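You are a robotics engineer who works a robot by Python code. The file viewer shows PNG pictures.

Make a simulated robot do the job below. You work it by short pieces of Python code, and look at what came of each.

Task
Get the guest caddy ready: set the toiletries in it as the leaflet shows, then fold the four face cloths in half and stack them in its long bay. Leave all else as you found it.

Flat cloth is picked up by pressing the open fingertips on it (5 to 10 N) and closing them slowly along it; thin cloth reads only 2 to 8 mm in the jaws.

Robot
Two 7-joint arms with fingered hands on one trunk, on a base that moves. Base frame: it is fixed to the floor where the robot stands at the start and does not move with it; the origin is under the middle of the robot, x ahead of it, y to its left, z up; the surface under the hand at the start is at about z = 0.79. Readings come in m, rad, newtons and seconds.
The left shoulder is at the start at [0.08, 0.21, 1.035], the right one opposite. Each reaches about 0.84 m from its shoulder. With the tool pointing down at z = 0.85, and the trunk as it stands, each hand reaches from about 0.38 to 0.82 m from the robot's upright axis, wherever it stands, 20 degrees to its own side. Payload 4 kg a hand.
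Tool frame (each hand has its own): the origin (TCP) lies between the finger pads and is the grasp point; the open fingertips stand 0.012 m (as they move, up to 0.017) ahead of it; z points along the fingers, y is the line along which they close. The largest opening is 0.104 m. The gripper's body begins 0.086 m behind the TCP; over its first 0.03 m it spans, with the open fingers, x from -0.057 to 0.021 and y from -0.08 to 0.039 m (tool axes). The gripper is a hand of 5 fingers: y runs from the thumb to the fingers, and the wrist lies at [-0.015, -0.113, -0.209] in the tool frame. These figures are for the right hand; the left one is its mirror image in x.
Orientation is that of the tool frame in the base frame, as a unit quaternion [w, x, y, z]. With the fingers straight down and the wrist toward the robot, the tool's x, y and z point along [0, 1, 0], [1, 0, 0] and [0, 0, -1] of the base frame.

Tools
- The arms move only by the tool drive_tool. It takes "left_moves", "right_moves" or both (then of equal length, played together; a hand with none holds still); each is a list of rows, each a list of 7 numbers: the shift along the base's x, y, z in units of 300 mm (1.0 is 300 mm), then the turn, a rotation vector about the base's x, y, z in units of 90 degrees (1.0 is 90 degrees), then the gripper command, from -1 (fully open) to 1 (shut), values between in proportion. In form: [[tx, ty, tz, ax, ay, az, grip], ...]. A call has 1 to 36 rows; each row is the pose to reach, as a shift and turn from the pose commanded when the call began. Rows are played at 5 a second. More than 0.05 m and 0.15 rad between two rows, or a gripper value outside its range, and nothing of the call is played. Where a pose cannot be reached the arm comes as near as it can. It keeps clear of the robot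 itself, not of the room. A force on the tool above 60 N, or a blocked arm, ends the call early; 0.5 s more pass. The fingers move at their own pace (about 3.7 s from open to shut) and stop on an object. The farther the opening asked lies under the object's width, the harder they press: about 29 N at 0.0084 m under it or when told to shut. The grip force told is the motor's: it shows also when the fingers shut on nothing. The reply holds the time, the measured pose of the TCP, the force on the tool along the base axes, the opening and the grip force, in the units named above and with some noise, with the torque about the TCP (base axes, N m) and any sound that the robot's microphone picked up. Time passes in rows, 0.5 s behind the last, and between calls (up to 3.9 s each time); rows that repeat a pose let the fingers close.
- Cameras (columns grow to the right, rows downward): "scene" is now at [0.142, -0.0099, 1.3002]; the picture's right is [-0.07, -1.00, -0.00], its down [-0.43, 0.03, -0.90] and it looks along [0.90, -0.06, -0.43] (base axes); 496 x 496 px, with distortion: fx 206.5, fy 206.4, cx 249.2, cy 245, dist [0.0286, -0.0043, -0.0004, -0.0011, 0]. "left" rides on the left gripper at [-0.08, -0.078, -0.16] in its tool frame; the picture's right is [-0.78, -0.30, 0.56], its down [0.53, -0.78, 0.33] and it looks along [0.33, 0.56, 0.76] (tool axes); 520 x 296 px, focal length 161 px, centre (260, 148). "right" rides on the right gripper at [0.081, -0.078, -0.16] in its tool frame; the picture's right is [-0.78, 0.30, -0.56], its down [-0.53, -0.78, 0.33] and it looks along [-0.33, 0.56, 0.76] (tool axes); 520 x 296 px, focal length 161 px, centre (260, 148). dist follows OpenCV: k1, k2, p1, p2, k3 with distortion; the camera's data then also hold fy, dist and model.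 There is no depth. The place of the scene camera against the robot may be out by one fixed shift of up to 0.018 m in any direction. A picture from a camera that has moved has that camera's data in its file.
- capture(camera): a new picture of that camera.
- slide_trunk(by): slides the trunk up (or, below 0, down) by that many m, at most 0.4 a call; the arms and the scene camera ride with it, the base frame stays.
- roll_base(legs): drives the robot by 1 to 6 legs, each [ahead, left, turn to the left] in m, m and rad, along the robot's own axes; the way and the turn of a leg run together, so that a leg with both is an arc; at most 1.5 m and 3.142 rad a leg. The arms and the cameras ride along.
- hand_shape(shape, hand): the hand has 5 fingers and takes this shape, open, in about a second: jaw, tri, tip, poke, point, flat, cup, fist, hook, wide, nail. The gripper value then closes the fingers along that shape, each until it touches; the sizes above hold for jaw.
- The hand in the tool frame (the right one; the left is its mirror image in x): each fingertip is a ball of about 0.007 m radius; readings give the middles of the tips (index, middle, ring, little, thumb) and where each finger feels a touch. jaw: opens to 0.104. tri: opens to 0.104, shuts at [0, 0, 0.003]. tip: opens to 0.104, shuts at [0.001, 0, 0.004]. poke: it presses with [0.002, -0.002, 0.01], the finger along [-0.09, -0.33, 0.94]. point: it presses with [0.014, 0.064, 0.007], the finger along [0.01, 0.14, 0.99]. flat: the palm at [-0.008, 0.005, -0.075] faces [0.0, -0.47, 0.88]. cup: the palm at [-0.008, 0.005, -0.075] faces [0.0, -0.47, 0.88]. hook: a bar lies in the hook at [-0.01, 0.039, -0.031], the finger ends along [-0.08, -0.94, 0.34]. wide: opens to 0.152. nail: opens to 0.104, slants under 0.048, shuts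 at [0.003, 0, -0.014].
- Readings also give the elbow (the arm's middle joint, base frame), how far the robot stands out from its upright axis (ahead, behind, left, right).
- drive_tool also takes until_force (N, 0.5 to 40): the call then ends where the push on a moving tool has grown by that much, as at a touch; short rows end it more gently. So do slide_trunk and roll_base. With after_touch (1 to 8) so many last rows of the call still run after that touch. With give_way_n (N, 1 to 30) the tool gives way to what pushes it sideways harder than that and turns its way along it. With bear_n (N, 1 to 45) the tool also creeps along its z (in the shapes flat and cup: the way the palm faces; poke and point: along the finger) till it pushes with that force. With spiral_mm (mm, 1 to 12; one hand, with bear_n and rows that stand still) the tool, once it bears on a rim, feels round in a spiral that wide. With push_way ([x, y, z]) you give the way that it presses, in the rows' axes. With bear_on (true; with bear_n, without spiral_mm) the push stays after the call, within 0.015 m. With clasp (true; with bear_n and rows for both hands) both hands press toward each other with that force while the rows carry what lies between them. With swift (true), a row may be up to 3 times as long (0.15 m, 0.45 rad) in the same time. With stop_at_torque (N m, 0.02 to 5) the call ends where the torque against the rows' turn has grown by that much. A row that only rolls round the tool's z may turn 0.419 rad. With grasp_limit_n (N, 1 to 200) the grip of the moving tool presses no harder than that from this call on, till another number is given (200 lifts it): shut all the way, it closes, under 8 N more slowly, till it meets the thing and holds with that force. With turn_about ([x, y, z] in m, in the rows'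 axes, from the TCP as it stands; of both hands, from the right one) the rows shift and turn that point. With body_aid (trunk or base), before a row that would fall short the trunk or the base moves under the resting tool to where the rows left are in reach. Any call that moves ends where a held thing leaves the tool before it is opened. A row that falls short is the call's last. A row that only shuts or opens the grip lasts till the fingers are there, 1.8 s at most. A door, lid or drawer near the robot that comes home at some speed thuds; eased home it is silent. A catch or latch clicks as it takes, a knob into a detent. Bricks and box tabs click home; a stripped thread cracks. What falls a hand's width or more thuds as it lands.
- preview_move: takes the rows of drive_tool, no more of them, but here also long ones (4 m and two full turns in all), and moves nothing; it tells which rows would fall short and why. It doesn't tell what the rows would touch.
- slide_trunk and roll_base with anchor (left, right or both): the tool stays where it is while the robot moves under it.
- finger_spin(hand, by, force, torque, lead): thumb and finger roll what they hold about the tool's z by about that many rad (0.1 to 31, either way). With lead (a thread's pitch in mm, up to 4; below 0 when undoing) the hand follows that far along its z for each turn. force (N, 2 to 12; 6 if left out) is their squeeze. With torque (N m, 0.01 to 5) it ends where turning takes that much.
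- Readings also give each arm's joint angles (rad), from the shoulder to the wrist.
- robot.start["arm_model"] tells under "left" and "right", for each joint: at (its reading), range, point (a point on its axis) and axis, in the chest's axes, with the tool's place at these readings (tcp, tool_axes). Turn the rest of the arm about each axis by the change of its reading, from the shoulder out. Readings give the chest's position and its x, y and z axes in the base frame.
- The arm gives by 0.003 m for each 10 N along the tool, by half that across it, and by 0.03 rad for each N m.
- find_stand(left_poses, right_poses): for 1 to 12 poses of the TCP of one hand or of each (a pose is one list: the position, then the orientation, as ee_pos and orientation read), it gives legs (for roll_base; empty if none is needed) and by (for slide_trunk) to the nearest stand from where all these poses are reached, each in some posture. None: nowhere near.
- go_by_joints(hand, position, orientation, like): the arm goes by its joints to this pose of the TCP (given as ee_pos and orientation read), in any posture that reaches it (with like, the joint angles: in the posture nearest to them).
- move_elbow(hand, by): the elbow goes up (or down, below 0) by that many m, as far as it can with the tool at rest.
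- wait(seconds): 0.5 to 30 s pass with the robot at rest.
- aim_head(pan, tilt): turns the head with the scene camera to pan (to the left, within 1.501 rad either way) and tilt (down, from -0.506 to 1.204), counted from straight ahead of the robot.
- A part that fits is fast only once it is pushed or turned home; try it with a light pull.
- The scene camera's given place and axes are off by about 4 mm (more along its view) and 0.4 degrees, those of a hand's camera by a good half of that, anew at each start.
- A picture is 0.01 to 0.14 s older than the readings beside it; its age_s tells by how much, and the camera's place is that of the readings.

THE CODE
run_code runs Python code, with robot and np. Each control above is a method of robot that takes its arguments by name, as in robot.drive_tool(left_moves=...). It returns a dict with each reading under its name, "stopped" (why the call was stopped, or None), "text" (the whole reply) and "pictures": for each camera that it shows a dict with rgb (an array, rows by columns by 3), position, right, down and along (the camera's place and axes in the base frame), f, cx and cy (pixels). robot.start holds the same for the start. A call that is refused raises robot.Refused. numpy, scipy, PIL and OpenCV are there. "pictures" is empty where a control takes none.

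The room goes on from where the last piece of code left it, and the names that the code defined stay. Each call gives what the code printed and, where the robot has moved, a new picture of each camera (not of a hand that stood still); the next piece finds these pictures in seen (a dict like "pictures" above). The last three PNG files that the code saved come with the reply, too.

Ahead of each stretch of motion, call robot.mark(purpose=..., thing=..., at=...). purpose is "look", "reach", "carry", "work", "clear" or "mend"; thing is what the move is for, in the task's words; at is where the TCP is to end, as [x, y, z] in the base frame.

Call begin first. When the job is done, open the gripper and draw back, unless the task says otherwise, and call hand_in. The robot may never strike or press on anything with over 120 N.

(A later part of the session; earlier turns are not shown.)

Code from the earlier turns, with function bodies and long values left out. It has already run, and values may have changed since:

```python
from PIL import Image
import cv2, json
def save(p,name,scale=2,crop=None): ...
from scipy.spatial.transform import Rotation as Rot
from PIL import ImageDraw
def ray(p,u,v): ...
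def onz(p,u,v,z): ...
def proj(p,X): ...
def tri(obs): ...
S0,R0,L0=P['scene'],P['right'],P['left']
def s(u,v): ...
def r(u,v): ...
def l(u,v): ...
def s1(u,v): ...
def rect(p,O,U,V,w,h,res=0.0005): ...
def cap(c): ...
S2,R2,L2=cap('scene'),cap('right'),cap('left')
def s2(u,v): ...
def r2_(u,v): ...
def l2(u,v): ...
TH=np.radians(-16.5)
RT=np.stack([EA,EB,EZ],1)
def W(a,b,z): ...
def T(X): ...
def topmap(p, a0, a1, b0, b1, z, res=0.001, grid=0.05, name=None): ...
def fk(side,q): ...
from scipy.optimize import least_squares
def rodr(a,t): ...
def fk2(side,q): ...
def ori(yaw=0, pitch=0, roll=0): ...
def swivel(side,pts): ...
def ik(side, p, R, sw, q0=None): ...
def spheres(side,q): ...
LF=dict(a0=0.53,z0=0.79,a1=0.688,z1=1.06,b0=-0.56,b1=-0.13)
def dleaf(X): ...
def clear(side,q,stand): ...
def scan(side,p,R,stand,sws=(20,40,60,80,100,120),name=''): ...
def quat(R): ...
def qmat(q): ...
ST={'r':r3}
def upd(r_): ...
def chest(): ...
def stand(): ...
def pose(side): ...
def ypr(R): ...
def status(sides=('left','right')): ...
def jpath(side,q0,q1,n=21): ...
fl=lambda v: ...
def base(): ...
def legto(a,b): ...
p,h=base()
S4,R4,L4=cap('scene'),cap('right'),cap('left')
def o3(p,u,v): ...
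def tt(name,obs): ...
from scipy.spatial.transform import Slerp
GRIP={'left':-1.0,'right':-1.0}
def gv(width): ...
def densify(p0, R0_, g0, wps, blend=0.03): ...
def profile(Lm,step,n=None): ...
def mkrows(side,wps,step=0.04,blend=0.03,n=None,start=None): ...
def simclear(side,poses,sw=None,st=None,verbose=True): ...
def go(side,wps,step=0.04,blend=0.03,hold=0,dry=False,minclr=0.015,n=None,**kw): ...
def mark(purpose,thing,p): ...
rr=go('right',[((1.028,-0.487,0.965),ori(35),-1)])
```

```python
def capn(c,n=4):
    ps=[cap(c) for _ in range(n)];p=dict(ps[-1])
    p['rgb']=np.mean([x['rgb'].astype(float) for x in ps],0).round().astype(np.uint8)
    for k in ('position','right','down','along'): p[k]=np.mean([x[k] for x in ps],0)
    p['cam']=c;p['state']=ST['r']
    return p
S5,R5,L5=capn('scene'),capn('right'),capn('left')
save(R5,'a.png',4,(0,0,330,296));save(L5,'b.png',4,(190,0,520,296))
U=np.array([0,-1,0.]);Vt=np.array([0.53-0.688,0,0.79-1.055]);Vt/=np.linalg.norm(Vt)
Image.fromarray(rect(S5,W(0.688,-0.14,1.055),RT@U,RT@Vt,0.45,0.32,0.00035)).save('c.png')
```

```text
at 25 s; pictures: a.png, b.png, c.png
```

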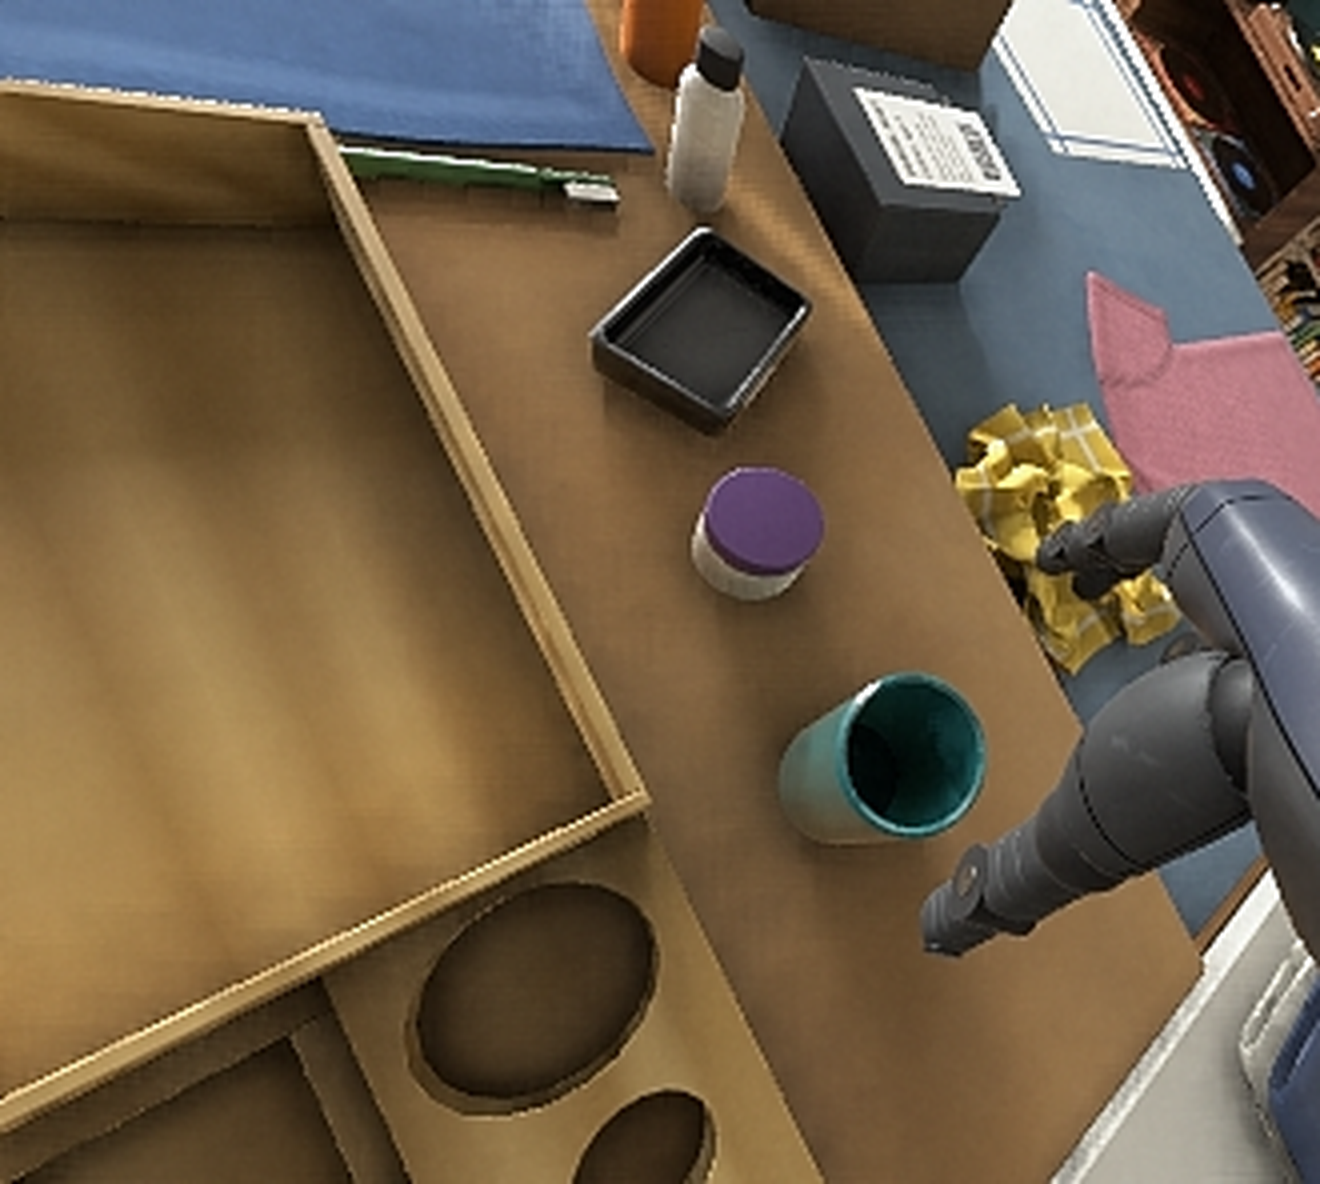

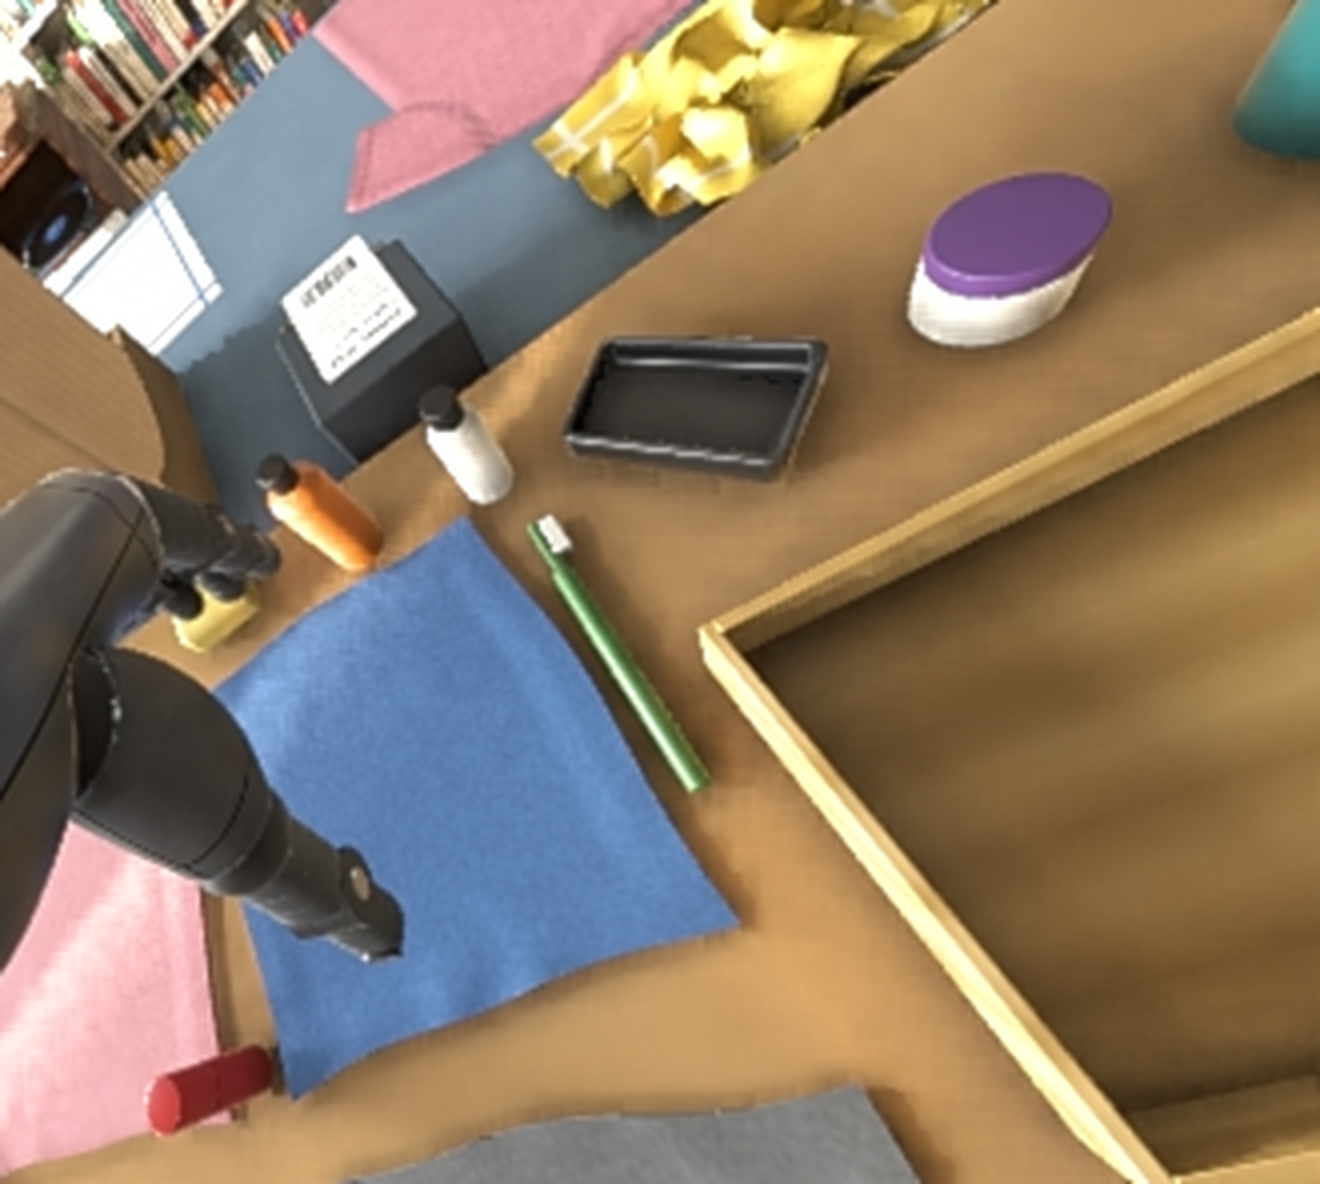

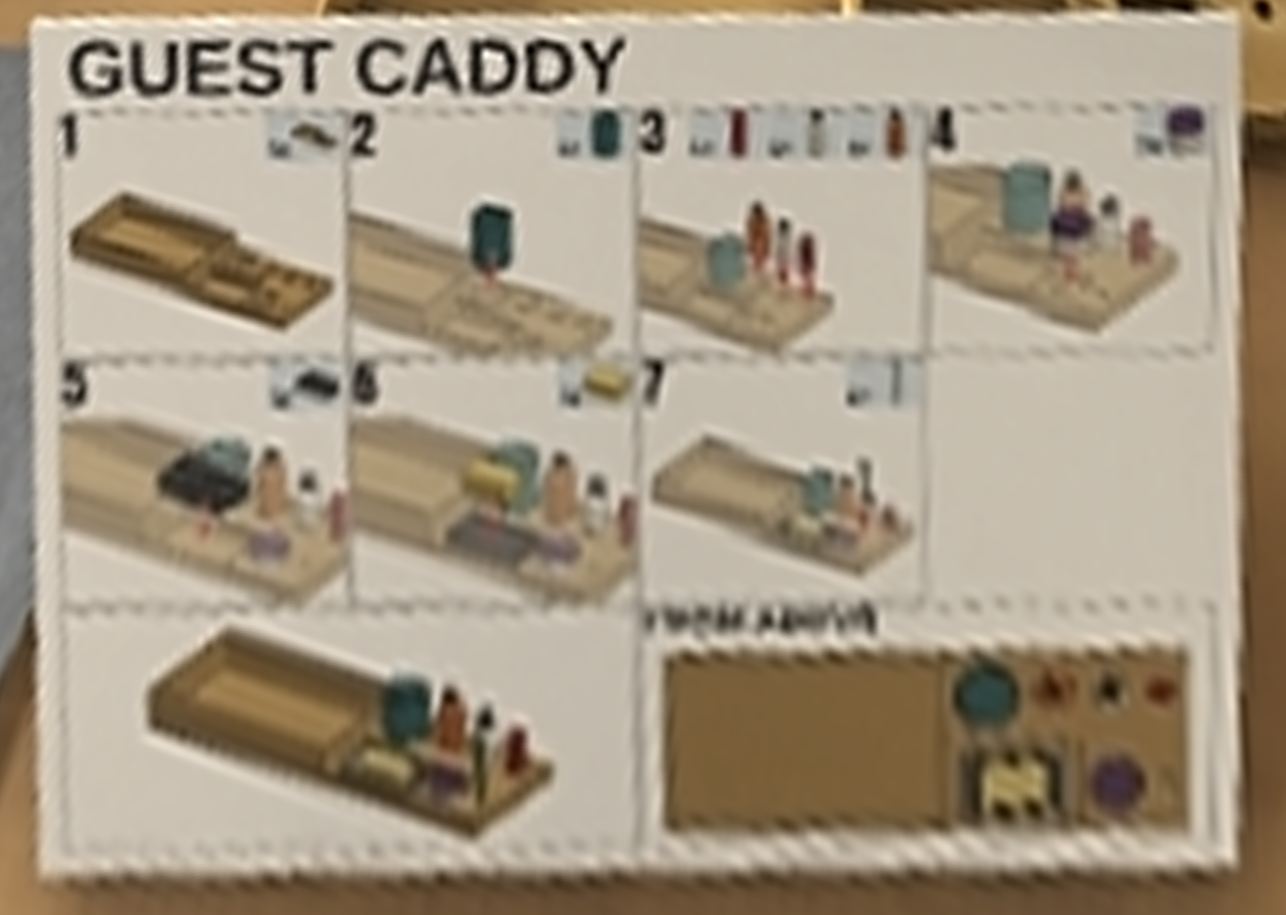

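```python
IM={}
for n in ('S0','S1','S2','S3','S4','S5','R0','R2','R4','R5','L0','L2','L4','L5'):
    p=globals()[n];p['cam']={'S':'scene','R':'right','L':'left'}[n[0]];IM[n]=p
sift=cv2.SIFT_create(contrastThreshold=0.02)
def handmask(cam):
    m=np.full((296,520),255,np.uint8)
    poly=np.array([[222,245],[225,215],[255,185],[250,125],[300,112],[325,118],[405,178],[520,195],[520,296],[340,296],[335,255],[305,215],[245,245]])
    if cam=='left': poly=np.c_[519-poly[:,0],poly[:,1]]
    cv2.fillPoly(m,[poly.astype(np.int32)],0);return m
FE={}
def feats(n):
    if n in FE: return FE[n]
    p=IM[n];g=cv2.cvtColor(p['rgb'],cv2.COLOR_RGB2GRAY)
    m=handmask(p['cam']) if p['cam']!='scene' else np.full(g.shape,255,np.uint8)
    aff=cv2.AffineFeature_create(cv2.SIFT_create(contrastThreshold=0.03,enable_precise_upscale=True),2,0)
    g2=cv2.resize(g,None,fx=2,fy=2,interpolation=cv2.INTER_CUBIC);m2=cv2.resize(m,None,fx=2,fy=2,interpolation=cv2.INTER_NEAREST)
    k,d=aff.detectAndCompute(g2,m2)
    uv=(np.array([x.pt for x in k])+0.5)/2-0.5
    FE[n]=(uv,d,np.array([x.size for x in k])/2);return FE[n]
import time;t0=time.time()
for n in IM: print(n,len(feats(n)[0]),end='; ')
print(time.time()-t0)
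def nrm(p,uv):
    fy=p.get('fy',p['f'])
    if p.get('dist') is not None:
        K=np.array([[p['f'],0,p['cx']],[0,fy,p['cy']],[0,0,1.]]);xy=cv2.undistortPoints(uv.reshape(-1,1,2).astype(float),K,np.array(p['dist'],float))[:,0]
    else: xy=(uv-[p['cx'],p['cy']])/p['f']
    d=np.c_[xy,np.ones(len(xy))];return d/np.linalg.norm(d,axis=1)[:,None]
def camR(p):
    M=np.stack([p['right'],p['down'],p['along']],1);u,_,vt=np.linalg.svd(M);return u@vt
def match(n1,n2):
    (u1,d1,z1),(u2,d2,z2)=feats(n1),feats(n2);p1,p2=IM[n1],IM[n2]
    ms=cv2.FlannBasedMatcher(dict(algorithm=1,trees=4),dict(checks=64)).knnMatch(d1,d2,k=5);I=[]
    for m in ms:
        alt=[x for x in m[1:] if np.linalg.norm(u2[x.trainIdx]-u2[m[0].trainIdx])>3]
        if m[0].distance<0.7*(alt[0].distance if alt else m[-1].distance*1.3) and z1[m[0].queryIdx]<8 and z2[m[0].trainIdx]<8: I.append((m[0].queryIdx,m[0].trainIdx))
    if not I: return np.zeros((0,4))
    I=np.array(I);M=np.c_[u1[I[:,0]],u2[I[:,1]]]
    a=nrm(p1,M[:,:2])@camR(p1).T;b=nrm(p2,M[:,2:])@camR(p2).T;t=np.array(p2['position'])-p1['position'];t/=np.linalg.norm(t)
    e=(np.cross(a,b)@t)/np.sqrt(np.linalg.norm(np.cross(t,a),axis=1)**2+np.linalg.norm(np.cross(t,b),axis=1)**2)
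    M=M[(abs(e)<0.02)&((a-b)@t>-0.01)]
    key=np.round(M[:,:2]/3).astype(int);_,inv=np.unique(key,axis=0,return_inverse=True);inv=inv.ravel()
    return np.array([np.median(M[inv==i],0) for i in range(inv.max()+1)]) if len(M) else M
MT={}
names=list(IM)
for i,a in enumerate(names):
    for b in names[i+1:]:
        if np.linalg.norm(np.array(IM[a]['position'])-IM[b]['position'])>0.1: MT[a,b]=match(a,b)
print({k:len(v) for k,v in MT.items()},time.time()-t0)
```

```text
S0 38006; S1 38903; S2 41493; S3 24152; S4 33927; S5 33090; R0 22357; R2 23648; R4 22759; R5 23618; L0 13777; L2 18940; L4 17731; L5 12643; 28.744879722595215
{('S0', 'S2'): 554, ('S0', 'S3'): 176, ('S0', 'S4'): 240, ('S0', 'S5'): 317, ('S0', 'R0'): 430, ('S0', 'R2'): 329, ('S0', 'R4'): 35, ('S0', 'R5'): 150, ('S0', 'L0'): 196, ('S0', 'L2'): 314, ('S0', 'L4'): 288, ('S0', 'L5'): 141, ('S1', 'S2'): 1858, ('S1', 'S3'): 242, ('S1', 'S4'): 309, ('S1', 'S5'): 355, ('S1', 'R0'): 435, ('S1', 'R2'): 408, ('S1', 'R4'): 108, ('S1', 'R5'): 183, ('S1', 'L0'): 70, ('S1', 'L2'): 92, ('S1', 'L4'): 64, ('S1', 'L5'): 50, ('S2', 'S4'): 555, ('S2', 'S5'): 514, ('S2', 'R0'): 256, ('S2', 'R2'): 656, ('S2', 'R4'): 153, ('S2', 'R5'): 152, ('S2', 'L0'): 61, ('S2', 'L2'): 217, ('S2', 'L4'): 219, ('S2', 'L5'): 132, ('S3', 'S4'): 529, ('S3', 'S5'): 534, ('S3', 'R0'): 174, ('S3', 'R2'): 242, ('S3', 'R4'): 49, ('S3', 'R5'): 131, ('S3', 'L0'): 22, ('S3', 'L2'): 126, ('S3', 'L4'): 150, ('S3', 'L5'): 120, ('S4', 'S5'): 1841, ('S4', 'R0'): 234, ('S4', 'R2'): 543, ('S4', 'R4'): 256, ('S4', 'R5'): 276, ('S4', 'L0'): 39, ('S4', 'L2'): 145, ('S4', 'L4'): 313, ('S4', 'L5'): 201, ('S5', 'R0'): 266, ('S5', 'R2'): 494, ('S5', 'R4'): 145, ('S5', 'R5'): 251, ('S5', 'L0'): 28, ('S5', 'L2'): 144, ('S5', 'L4'): 251, ('S5', 'L5'): 206, ('R0', 'R2'): 471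, ('R0', 'R4'): 75, ('R0', 'R5'): 246, ('R0', 'L0'): 50, ('R0', 'L2'): 88, ('R0', 'L4'): 46, ('R0', 'L5'): 59, ('R2', 'R4'): 178, ('R2', 'R5'): 192, ('R2', 'L0'): 74, ('R2', 'L2'): 189, ('R2', 'L4'): 155, ('R2', 'L5'): 86, ('R4', 'R5'): 222, ('R4', 'L0'): 1, ('R4', 'L2'): 8, ('R4', 'L4'): 85, ('R4', 'L5'): 57, ('R5', 'L0'): 0, ('R5', 'L2'): 11, ('R5', 'L4'): 124, ('R5', 'L5'): 122, ('L0', 'L2'): 490, ('L0', 'L4'): 80, ('L0', 'L5'): 29, ('L2', 'L4'): 224, ('L2', 'L5'): 99, ('L4', 'L5'): 842} 120.24865913391113
at 25 s; pictures: none, as the robot has not moved
```

```python
def runBA(names,groups,use_scene=True):
    cams=['scene','right','left'];idx={n:i for i,n in enumerate(names)};N=len(names);ng=max(groups[n] for n in names)+1
    data=[]
    for (a,b),M in MT.items():
        if a in idx and b in idx and len(M)>=8:
            if len(M)>250: M=M[np.random.RandomState(0).choice(len(M),250,replace=False)]
            data.append((idx[a],idx[b],nrm(IM[a],M[:,:2]),nrm(IM[b],M[:,2:])))
    R0s=[camR(IM[n]) for n in names];t0s=[np.array(IM[n]['position'],float) for n in names]
    def poses(x):
        m=x[:18].reshape(3,6);e=x[18:18+6*N].reshape(N,6);g=x[18+6*N:].reshape(ng,6);Rs=[];ts=[]
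        for i,n in enumerate(names):
            c=cams.index(IM[n]['cam']);R=R0s[i]@Rot.from_rotvec(m[c,:3]+e[i,:3]).as_matrix();t=t0s[i]+R0s[i]@(m[c,3:]+e[i,3:])
            gg=g[groups[n]]
            if c==0: t=t+Rot.from_euler('z',HEAD[groups[n]]).as_matrix()@gg[3:]*0+Rot.from_euler('z',HEAD[groups[n]]).as_matrix()@g[0,3:]
            Rz=Rot.from_euler('z',gg[2]).as_matrix();o=BPOS[groups[n]]
            Rs.append(Rz@R);ts.append(Rz@(t-o)+o+np.r_[gg[:2],0])
        return Rs,ts
    sig=np.r_[np.r_[[.006]*3,[.004]*3],np.tile(np.r_[[.004]*3,[.002]*3],2),np.tile(np.r_[[.0012]*3,[.0007]*3],N),np.concatenate([np.r_[[1e-5]*3 if k==1 else [.004,.004,.003],[.012]*3 if k==0 else [1e-5]*3] for k in range(ng)])]
    def f(y):
        x=y*sig;Rs,ts=poses(x);out=[]
        for i,j,a,b in data:
            A=a@Rs[i].T;B=b@Rs[j].T;t=ts[j]-ts[i];t/=np.linalg.norm(t)
            e=(np.cross(A,B)@t)/np.sqrt((np.cross(t,A)**2).sum(1)+(np.cross(t,B)**2).sum(1))/0.002
            out.append(np.sign(e)*np.sqrt(np.log1p(e*e)))
        return np.r_[np.concatenate(out)*0.7,y]
    s_=least_squares(f,np.zeros(len(sig)),max_nfev=25)
    cov=np.linalg.inv(s_.jac.T@s_.jac);x=s_.x*sig;sd=np.sqrt(np.diag(cov))*sig
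    print('cost',np.sum(f(np.zeros(len(sig)))**2),'->',np.sum(s_.fun**2),len(s_.fun))
    for c in range(3): print(cams[c],'rot mrad',np.round(x[6*c:6*c+3]*1e3,1),'+-',np.round(sd[6*c:6*c+3]*1e3,1),'t mm',np.round(x[6*c+3:6*c+6]*1e3,1),'+-',np.round(sd[6*c+3:6*c+6]*1e3,1))
    print('groups',np.round(x[18+6*N:].reshape(ng,6)*1e3,1))
    print(dict(zip(names,np.round(x[18:18+6*N].reshape(N,6)*1e3,1).tolist())))
    return x,poses(x)
GR={n:(0 if n[1] in '0123' else 1) for n in IM};HEAD={0:-0.003,1:-0.292};BPOS={0:np.zeros(3),1:np.array([0.2588,-0.4713,0])}
t0=time.time();xBA,PBA=runBA(list(IM),GR);print(time.time()-t0)
```

```text
cost 8498.378157946603 -> 3919.8387682826437 14700
scene rot mrad [-1.1 -2.4  2.1] +- [0.9 1.2 1.2] t mm [-0.7 -0.1  3.7] +- [1.1 1.2 1.1]
right rot mrad [-0.9  6.  -3.6] +- [1.2 1.  1.3] t mm [ 0.5  0.9 -1.4] +- [1.2 1.2 1.3]
left rot mrad [ 2.1 -0.6 -1.7] +- [1.1 1.1 1.3] t mm [ 0.2 -0.1  1.5] +- [1.3 1.2 1.3]
groups [[ 0.6 -0.  -1.   0.9  7.6  4.8]
 [-0.   0.   0.   0.   0.   0. ]]
{'S0': [-0.7, -0.1, 0.1, -0.4, 0.1, 0.2], 'S1': [0.1, -0.2, 0.0, 0.0, 0.2, -0.6], 'S2': [-0.3, -0.4, -0.1, -0.2, -0.6, 0.3], 'S3': [0.4, 0.3, -0.1, 0.2, -0.5, 0.1], 'S4': [0.3, 0.3, -0.0, 0.2, 0.4, 0.2], 'S5': [0.1, 0.1, 0.2, 0.2, 0.3, -0.2], 'R0': [-0.3, 0.3, -0.6, -0.3, 0.2, -0.2], 'R2': [-0.1, 0.3, -0.5, 0.4, 0.3, 0.1], 'R4': [-0.1, -0.4, 0.4, -0.2, -0.4, 0.1], 'R5': [0.4, 0.3, 0.5, 0.1, 0.1, -0.1], 'L0': [0.4, 0.3, 0.2, -0.0, 0.0, 0.1], 'L2': [0.4, 0.4, 0.0, 0.2, 0.3, -0.0], 'L4': [-0.2, -0.4, -0.2, -0.1, -0.1, 0.3], 'L5': [-0.3, -0.4, -0.2, -0.1, -0.3, -0.2]}
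11.744166374206543
at 25 s; pictures: none, as the robot has not moved
```

```python
MOUNT={c:xBA[6*i:6*i+6].copy() for i,c in enumerate(['scene','right','left'])};SSH=xBA[18+6*len(IM):][3:6].copy()
def corr(p,head=None):
    q=dict(p);R=camR(p);m=MOUNT[p['cam']];t=np.array(p['position'])+R@m[3:];R=R@Rot.from_rotvec(m[:3]).as_matrix()
    if p['cam']=='scene':
        h=head if head is not None else p.get('state',ST['r'])['robot x, y, heading'][2]
        t=t+Rot.from_euler('z',h).as_matrix()@SSH
    q.update(position=t,right=R[:,0],down=R[:,1],along=R[:,2],raw=p);return q
C={n:corr(IM[n],HEAD[GR[n]]) for n in IM}
def shot(cam,name,n=3):
    p=capn(cam,n);IM[name]=p;C[name]=corr(p);return C[name]
def Wp(X): return np.atleast_2d(X)@RT.T
def circ(c,r_,n=72):
    t=np.arange(n)*2*np.pi/n;return np.c_[c[0]+r_*np.cos(t),c[1]+r_*np.sin(t),np.full(n,c[2])]
def overlay(p,curves,crop=None,scale=5,name=None,pad=25):
    uvs=[proj(p,Wp(c)) for c in curves]
    if crop is None:
        A=np.vstack(uvs);crop=(int(max(0,A[:,0].min()-pad)),int(max(0,A[:,1].min()-pad)),int(min(p['rgb'].shape[1],A[:,0].max()+pad)),int(min(p['rgb'].shape[0],A[:,1].max()+pad)))
    im=Image.fromarray(p['rgb']).crop(crop);im=im.resize((im.width*scale,im.height*scale),Image.BICUBIC);d=ImageDraw.Draw(im)
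    for uv in uvs:
        for u,v in uv:
            x,y=(u+.5-crop[0])*scale,(v+.5-crop[1])*scale;d.ellipse([x-1,y-1,x+1,y+1],fill=(255,0,255))
    if name: im.save(name)
    return im
def hcat(ims,name):
    H_=max(i.height for i in ims);o=Image.new('RGB',(sum(i.width+6 for i in ims),H_));x=0
    for i in ims:o.paste(i,(x,0));x+=i.width+6
    o.save(name)
from scipy.ndimage import map_coordinates,gaussian_filter
def edgepts(p,X,search=3.0,closed=True,minstr=6):
    uv=proj(p,Wp(X));tg=np.roll(uv,-1,0)-np.roll(uv,1,0) if closed else np.gradient(uv,axis=0)
    nn=np.c_[tg[:,1],-tg[:,0]];nn/=np.linalg.norm(nn,axis=1)[:,None];s_=np.arange(-search,search+.01,.1)
    img=p['rgb'].astype(float);P_=uv[:,None]+s_[None,:,None]*nn[:,None]
    g=np.stack([map_coordinates(img[...,c],[P_[...,1]+.5*nn[:,None,1],P_[...,0]+.5*nn[:,None,0]],order=3,mode='nearest')-map_coordinates(img[...,c],[P_[...,1]-.5*nn[:,None,1],P_[...,0]-.5*nn[:,None,0]],order=3,mode='nearest') for c in range(3)],-1)
    m=np.linalg.norm(g,axis=-1)*np.exp(-.5*(s_/search/1.2)**2);k=m.argmax(1);H_,W_=img.shape[:2]
    E=P_[np.arange(len(k)),k];ok=(m.max(1)>minstr)&(k>0)&(k<len(s_)-1)&(E[:,0]>1)&(E[:,0]<W_-2)&(E[:,1]>1)&(E[:,1]<H_-2)
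    return E,nn,ok
def fitcirc(views,c,r_,fixz=False,search=(3,2,1.5),name='',fixr=False,arcs=None):
    x=np.r_[c,r_].astype(float)
    for sr in search:
        D=[edgepts(p,circ(x[:3],x[3]),sr) for p in views];x0=x.copy()
        if arcs:
            ang=np.arange(72)*5
            D=[(E,nn,ok&(((ang-a[0])%360<=a[1]-a[0]) if a else True)) for (E,nn,ok),a in zip(D,arcs)]
        def f(x):
            o=[((proj(p,Wp(circ(x[:3],x[3])))-E)*nn).sum(1)[ok] for p,(E,nn,ok) in zip(views,D)]
            return np.r_[np.concatenate(o),(x[2]-c[2])*(1e5 if fixz else 1),(x[3]-r_)*(1e5 if fixr else 1)]
        s_=least_squares(f,x,loss='cauchy',f_scale=0.4,x_scale=0.001);x=s_.x
    print('%-10s'%name,x[:3],'dia %.4f'%(2*x[3]),'n',len(s_.fun)-2,'med %.2f px'%np.median(abs(s_.fun)));return x
tum=fitcirc([C['R5'],C['R4'],C['L4']],(1.031,-0.487,0.883),0.030,name='tumbler')
h1=fitcirc([C['R5'],C['R4'],C['S5']],(0.898,-0.497,0.825),0.0335,name='well1')
h2=fitcirc([C['R5'],C['R4'],C['S5']],(0.901,-0.567,0.825),0.021,name='well2')
hcat([overlay(C[k],[circ(tum,tum[3]),circ(h1,h1[3]),circ(h2,h2[3])],scale=s_,pad=10) for k,s_ in (('R5',6),('R4',8))],'a.png')
topmap(C['R5'],0.78,1.15,-0.65,-0.15,0.825,res=0.0004,name='b.png')
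```

```text
tumbler    [ 1.0314 -0.4901  0.8785] dia 0.0578 n 186 med 0.15 px
well1      [ 0.8987 -0.5001  0.8177] dia 0.0683 n 212 med 0.20 px
well2      [ 0.9035 -0.5698  0.8179] dia 0.0419 n 183 med 0.11 px
at 25 s; pictures: a.png, b.png
```

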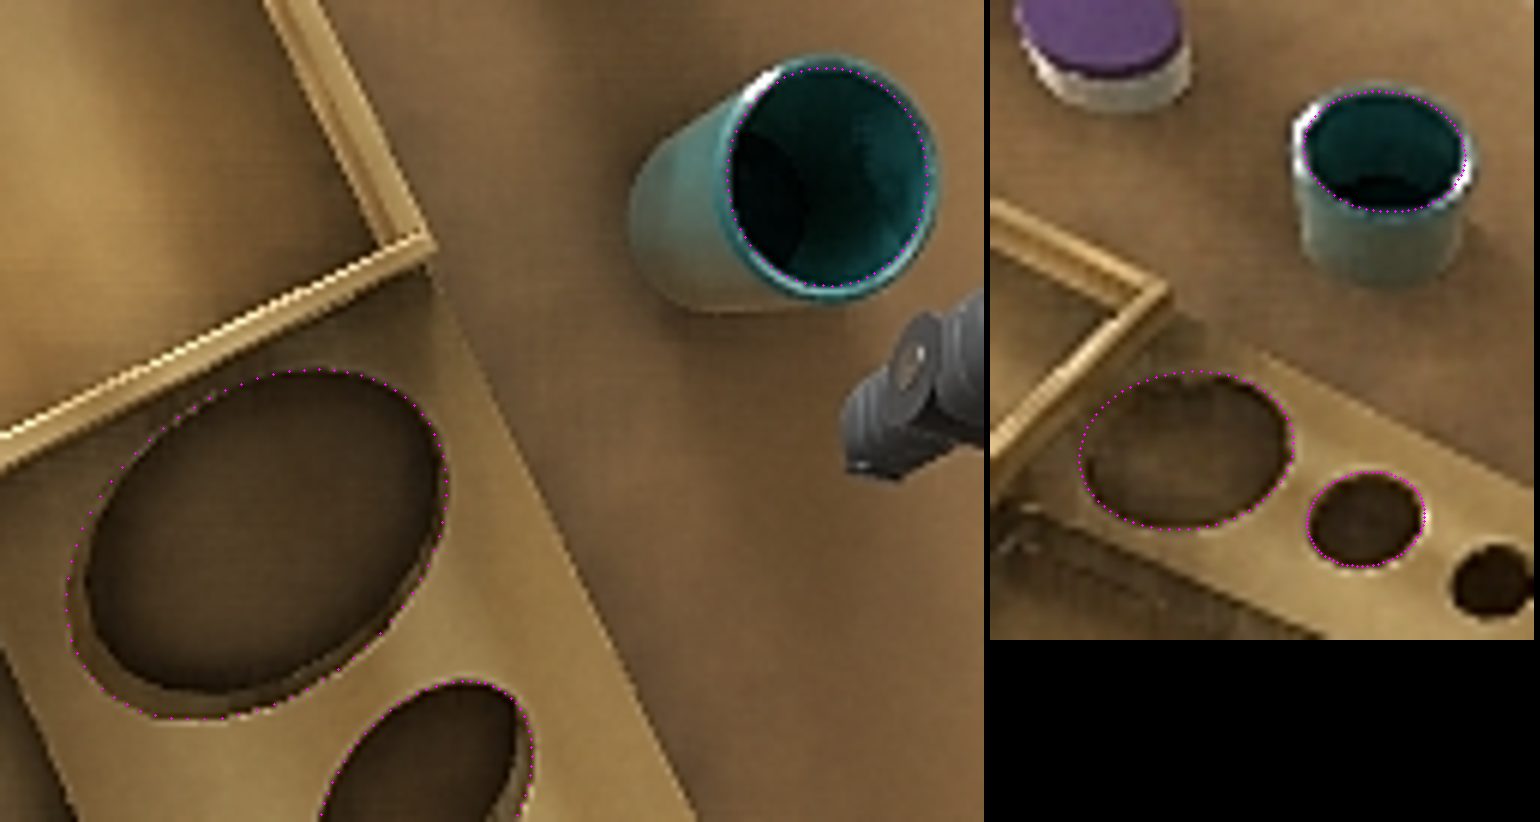

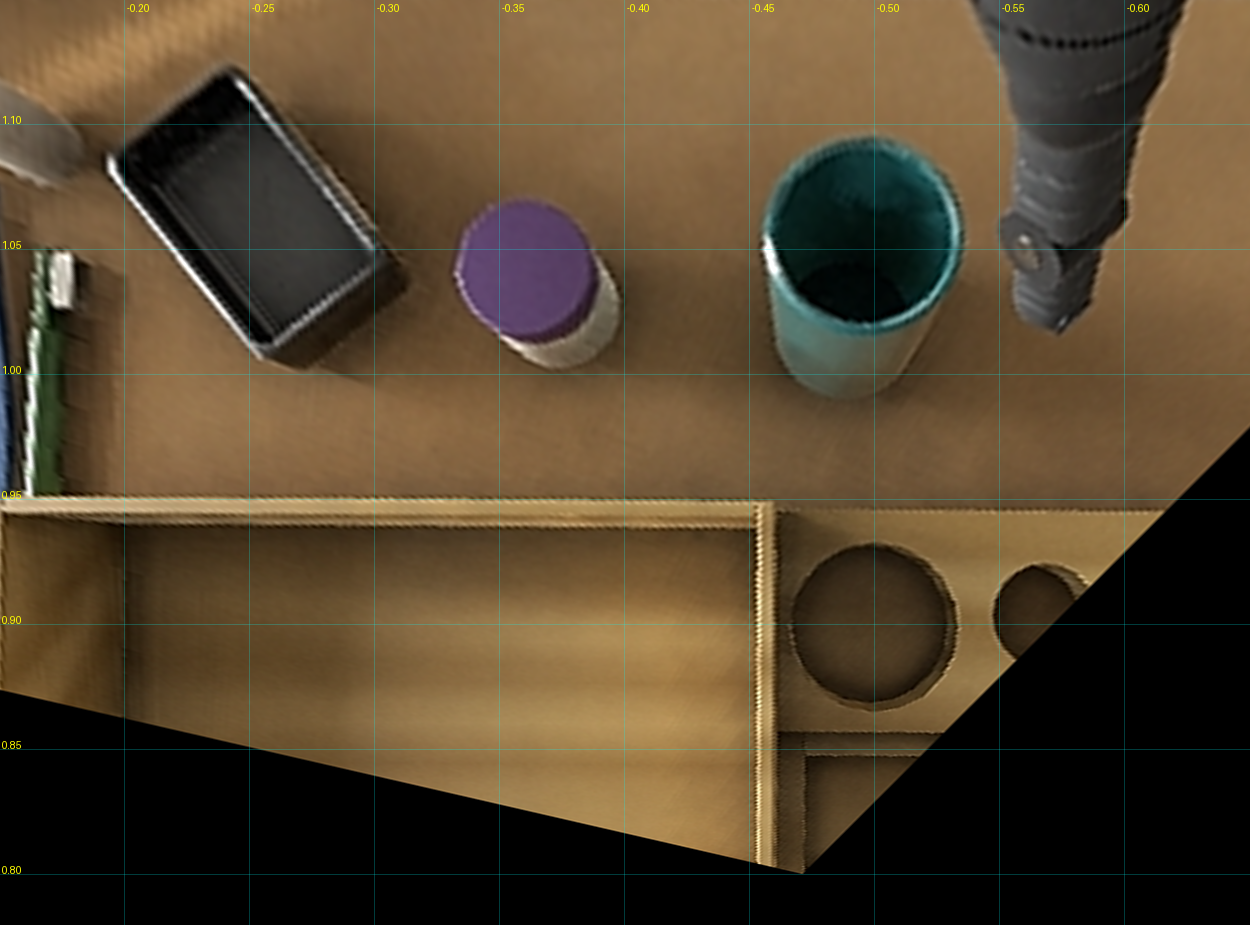

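```python
def grip(side,g,limit=None,hold=1,**kw):
    if limit is not None: kw['grasp_limit_n']=limit
    rr=upd(robot.drive_tool(**{side+'_moves':[[0,0,0,0,0,0,float(g)]]*(1+hold)},**kw));GRIP[side]=g;status((side,));return rr
mark('reach','tumbler',(1.0314,-0.490,0.861))
rr=go('right',[((1.0314,-0.490,0.91),ori(35),gv(0.092)),((1.0314,-0.490,0.861),ori(35),gv(0.084))],step=0.03)
rr=grip('right',1,limit=12)
print(rr['text'])
```

```text
sim right sw 64 min clr 0.086 elbow, end clr 0.086, max ik err 0.000 q end [ 0.46  1.05 -1.32  0.95  1.14 -0.82 -0.2 ]
t 26.4 stand [ 0.386 -0.376  1.244 -0.106] stopped None
  right [ 1.0311 -0.4898  0.8606] ypr [34.9  0.   0.2] w 0.0853 ff 0.0 F [ 0.6 -0.5 -1.3] sw 62 clr 0.084 elbow q [ 0.46  1.04 -1.29  0.97  1.11 -0.84 -0.2 ]
t 28.7 stand [ 0.386 -0.376  1.244 -0.106] stopped None
  right [ 1.031  -0.4902  0.8604] ypr [34.9  0.1  0.3] w 0.0559 ff 12.2 F [ 0.3 -0.6 -1.3] sw 62 clr 0.085 elbow q [ 0.46  1.04 -1.3   0.97  1.11 -0.84 -0.2 ]
   {'right_touch': [[0.0065, 0.0292, 0.004], [-0.0067, 0.0263, 0.0034], None, None, [-0.0008, -0.0353, 0.0037]]}
clock: 28.7
left_ee_pos: [0.8838, -0.3133, 1.0027]
left_orientation: [-0.003, 0.802, 0.598, -0.001]
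left_contact_force: [-0.1, -0.8, -0.9]
left_mean force: [-0.15, -0.85, -0.8]
left_ft_torque: [0.04, -0.08, 0.11]
left_width: 0.1037
left_finger_force: 0.1
left_shape: jaw
left_fingertips: [[-0.0059, 0.0577, 0.0035], [0.0108, 0.0591, 0.0041], [0.0276, 0.0606, -0.0003], [0.0431, 0.0569, -0.0184], [0.0001, -0.0585, 0.0021]]
left_joint angles: [1.159, 1.623, -1.73, 1.628, 1.25, -0.853, 0.627]
left_elbow: [0.574, -0.05, 1.263]
right_ee_pos: [0.8493, -0.7628, 0.8604]
right_orientation: [-0.002, 0.585, 0.811, 0.002]
right_contact_force: [0.1, -0.7, -1.3]
right_mean force: [0.35, -0.56, -1.32]
right_ft_torque: [-0.02, -0.13, 0.05]
right_width: 0.0559
right_finger_force: 12.2
right_shape: tri
right_fingertips: [[0.0092, 0.0336, 0.0034], [-0.0092, 0.0317, 0.0038], [-0.0242, -0.007, -0.0616], [-0.0358, -0.0077, -0.068], [-0.0003, -0.0396, 0.0032]]
right_touch: [[0.0065, 0.0292, 0.004], [-0.0067, 0.0263, 0.0034], -, -, [-0.0008, -0.0353, 0.0037]]
right_joint angles: [0.457, 1.04, -1.295, 0.967, 1.108, -0.838, -0.197]
right_elbow: [0.451, -0.882, 1.088]
right joints allow a turn about the tool's z of: [1.92, -0.873]
trunk travel left (down, up): [-0.62, 0.22]
robot x, y, heading: [0.2638, -0.4694, -0.286]
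stands out: [0.71, 0.27, 0.56, 0.42]
chest position: [0.2632, -0.4698, 1.2444]
chest axes: [[0.9583, -0.2858, -0.0031], [0.2858, 0.9583, -0.0006], [0.0031, -0.0003, 1.0]]
head pan, tilt: [-0.201, 1.098]
at 29 s; pictures: scene, right
```

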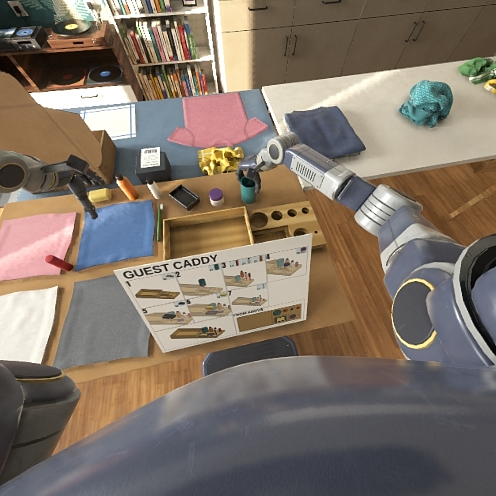

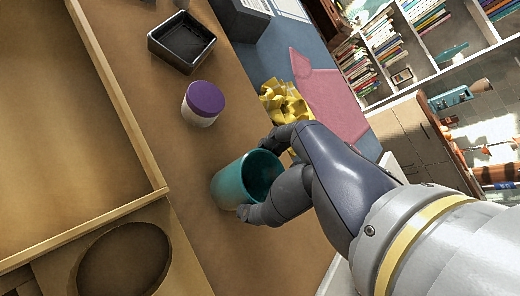

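```python
p=shot('right','R6')
tp,tR=pose('right');cg=tp+tR@np.array([-0.0003,-0.0035,0])
print('by touch',cg)
t2=fitcirc([p],(cg[0],cg[1],0.8785),0.0289,fixz=True,fixr=True,name='tumb rim',search=(2.5,1.5))
h1=fitcirc([p,C['R5']],(0.8987,-0.5001,0.8177),0.0342,search=(1.5,1.2,1.0),name='well1')
h1b=fitcirc([p],(0.8987,-0.5001,0.8177),0.0342,search=(1.5,1.2,1.0),fixz=True,name='well1')
overlay(p,[circ(t2,t2[3]),circ((t2[0],t2[1],0.788),0.032),circ(h1,h1[3])],crop=(60,110,320,296),scale=6,name='a.png')
```

```text
by touch [ 1.0283 -0.4924  0.8604]
tumb rim   [ 1.0303 -0.4908  0.8785] dia 0.0578 n 53 med 0.32 px
well1      [ 0.899  -0.5005  0.8176] dia 0.0686 n 116 med 0.25 px
well1      [ 0.8992 -0.5005  0.8177] dia 0.0686 n 49 med 0.23 px
at 29 s; pictures: a.png
```

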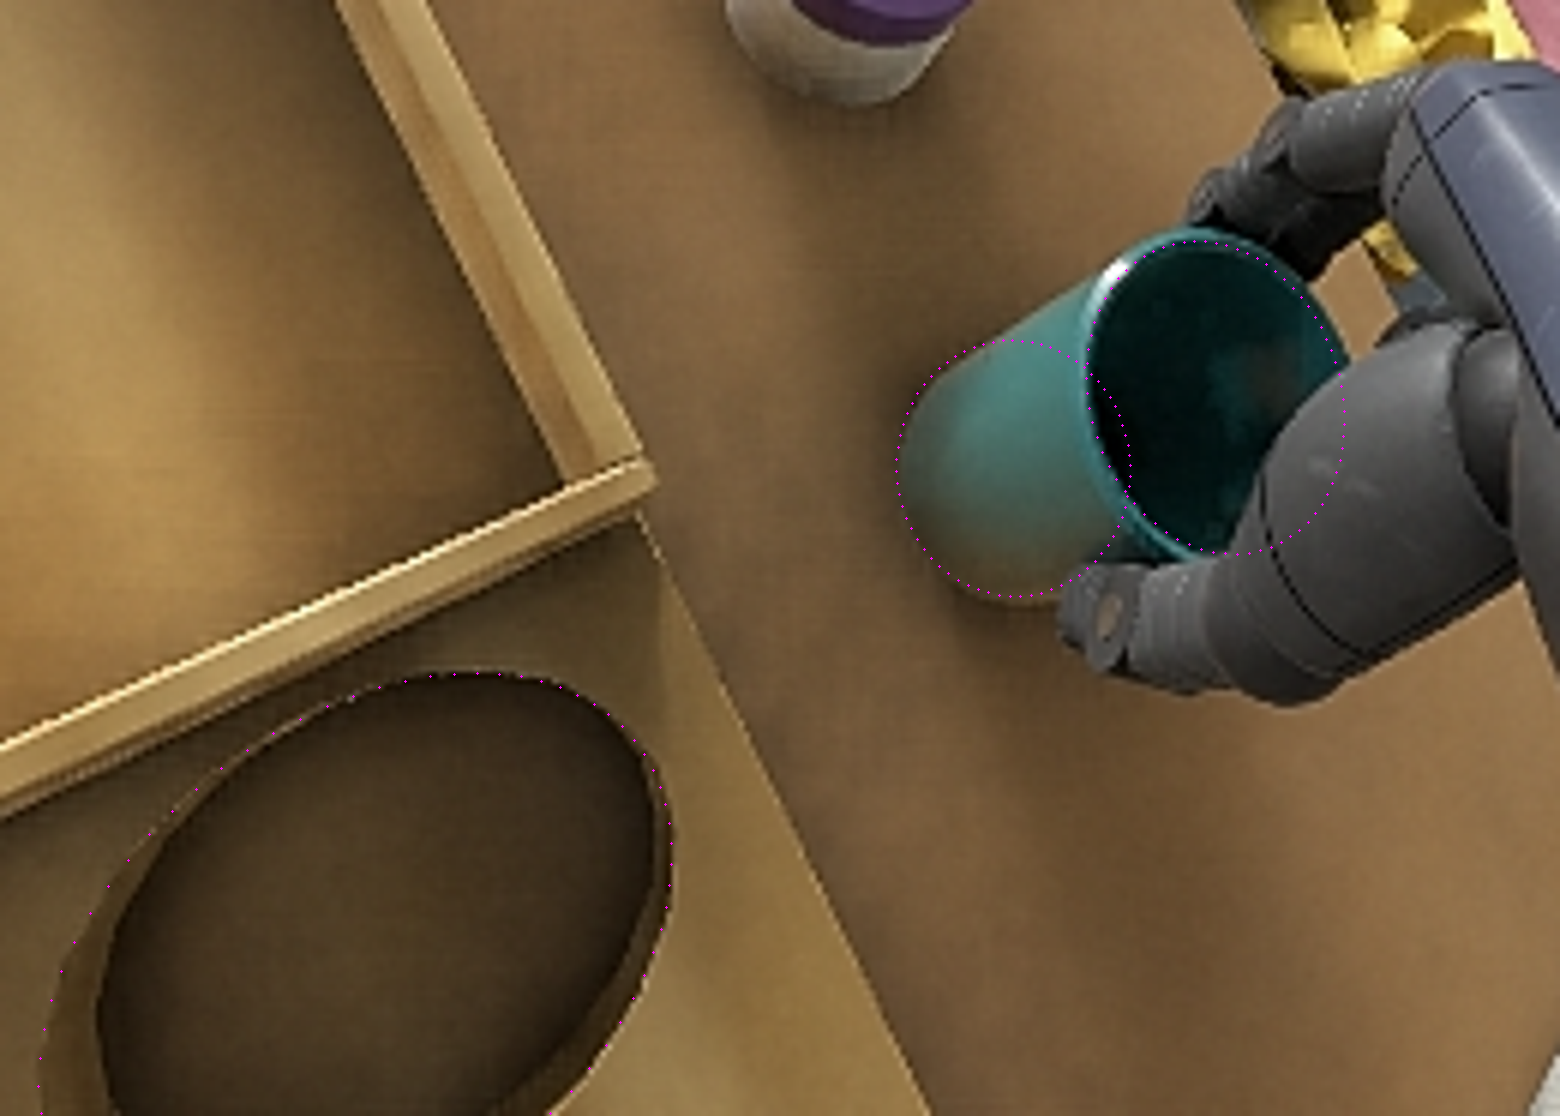

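```python
mark('carry','tumbler',(0.8998,-0.4999,0.87))
rr=go('right',[((1.031,-0.492,0.94),ori(35),None),((0.8998,-0.502,0.945),ori(42),None),((0.8998,-0.4999,0.898),ori(42),None)],step=0.03)
p=shot('right','R7')
tp,tR=pose('right');zb=tp[2]-0.8604+0.788
t2=fitcirc([p],(tp[0],tp[1],zb+0.0905),0.0289,fixz=True,fixr=True,name='tumb rim',search=(2.5,1.5))
overlay(p,[circ(t2,t2[3]),circ((t2[0],t2[1],zb),0.032),circ(h1,h1[3]),circ(h2,h2[3])],crop=(100,110,330,296),scale=6,name='a.png')
topmap(p,0.74,0.98,-0.72,-0.42,0.818,res=0.0003,name='b.png')
```

```text
sim right sw 62 min clr 0.063 cam, end clr 0.063, max ik err 0.000 q end [ 0.88  0.97 -1.51  1.61  1.01 -1.   -0.06]
t 31.4 stand [ 0.385 -0.376  1.245 -0.106] stopped None
  right [ 0.9001 -0.5     0.8981] ypr [42.2 -0.2 -0.4] w 0.0559 ff 12.2 F [-0.  -0.9 -2.2] sw 61 clr 0.062 cam q [ 0.88  0.96 -1.49  1.62  0.99 -1.01 -0.06]
   {'right_touch': [[0.0078, 0.0298, 0.0041], [-0.0078, 0.0263, 0.0038], None, None, [-0.001, -0.0347, 0.0028]]}
tumb rim   [ 0.8993 -0.5004  0.9162] dia 0.0578 n 49 med 0.35 px
at 31 s; pictures: scene, right, a.png, b.png
```

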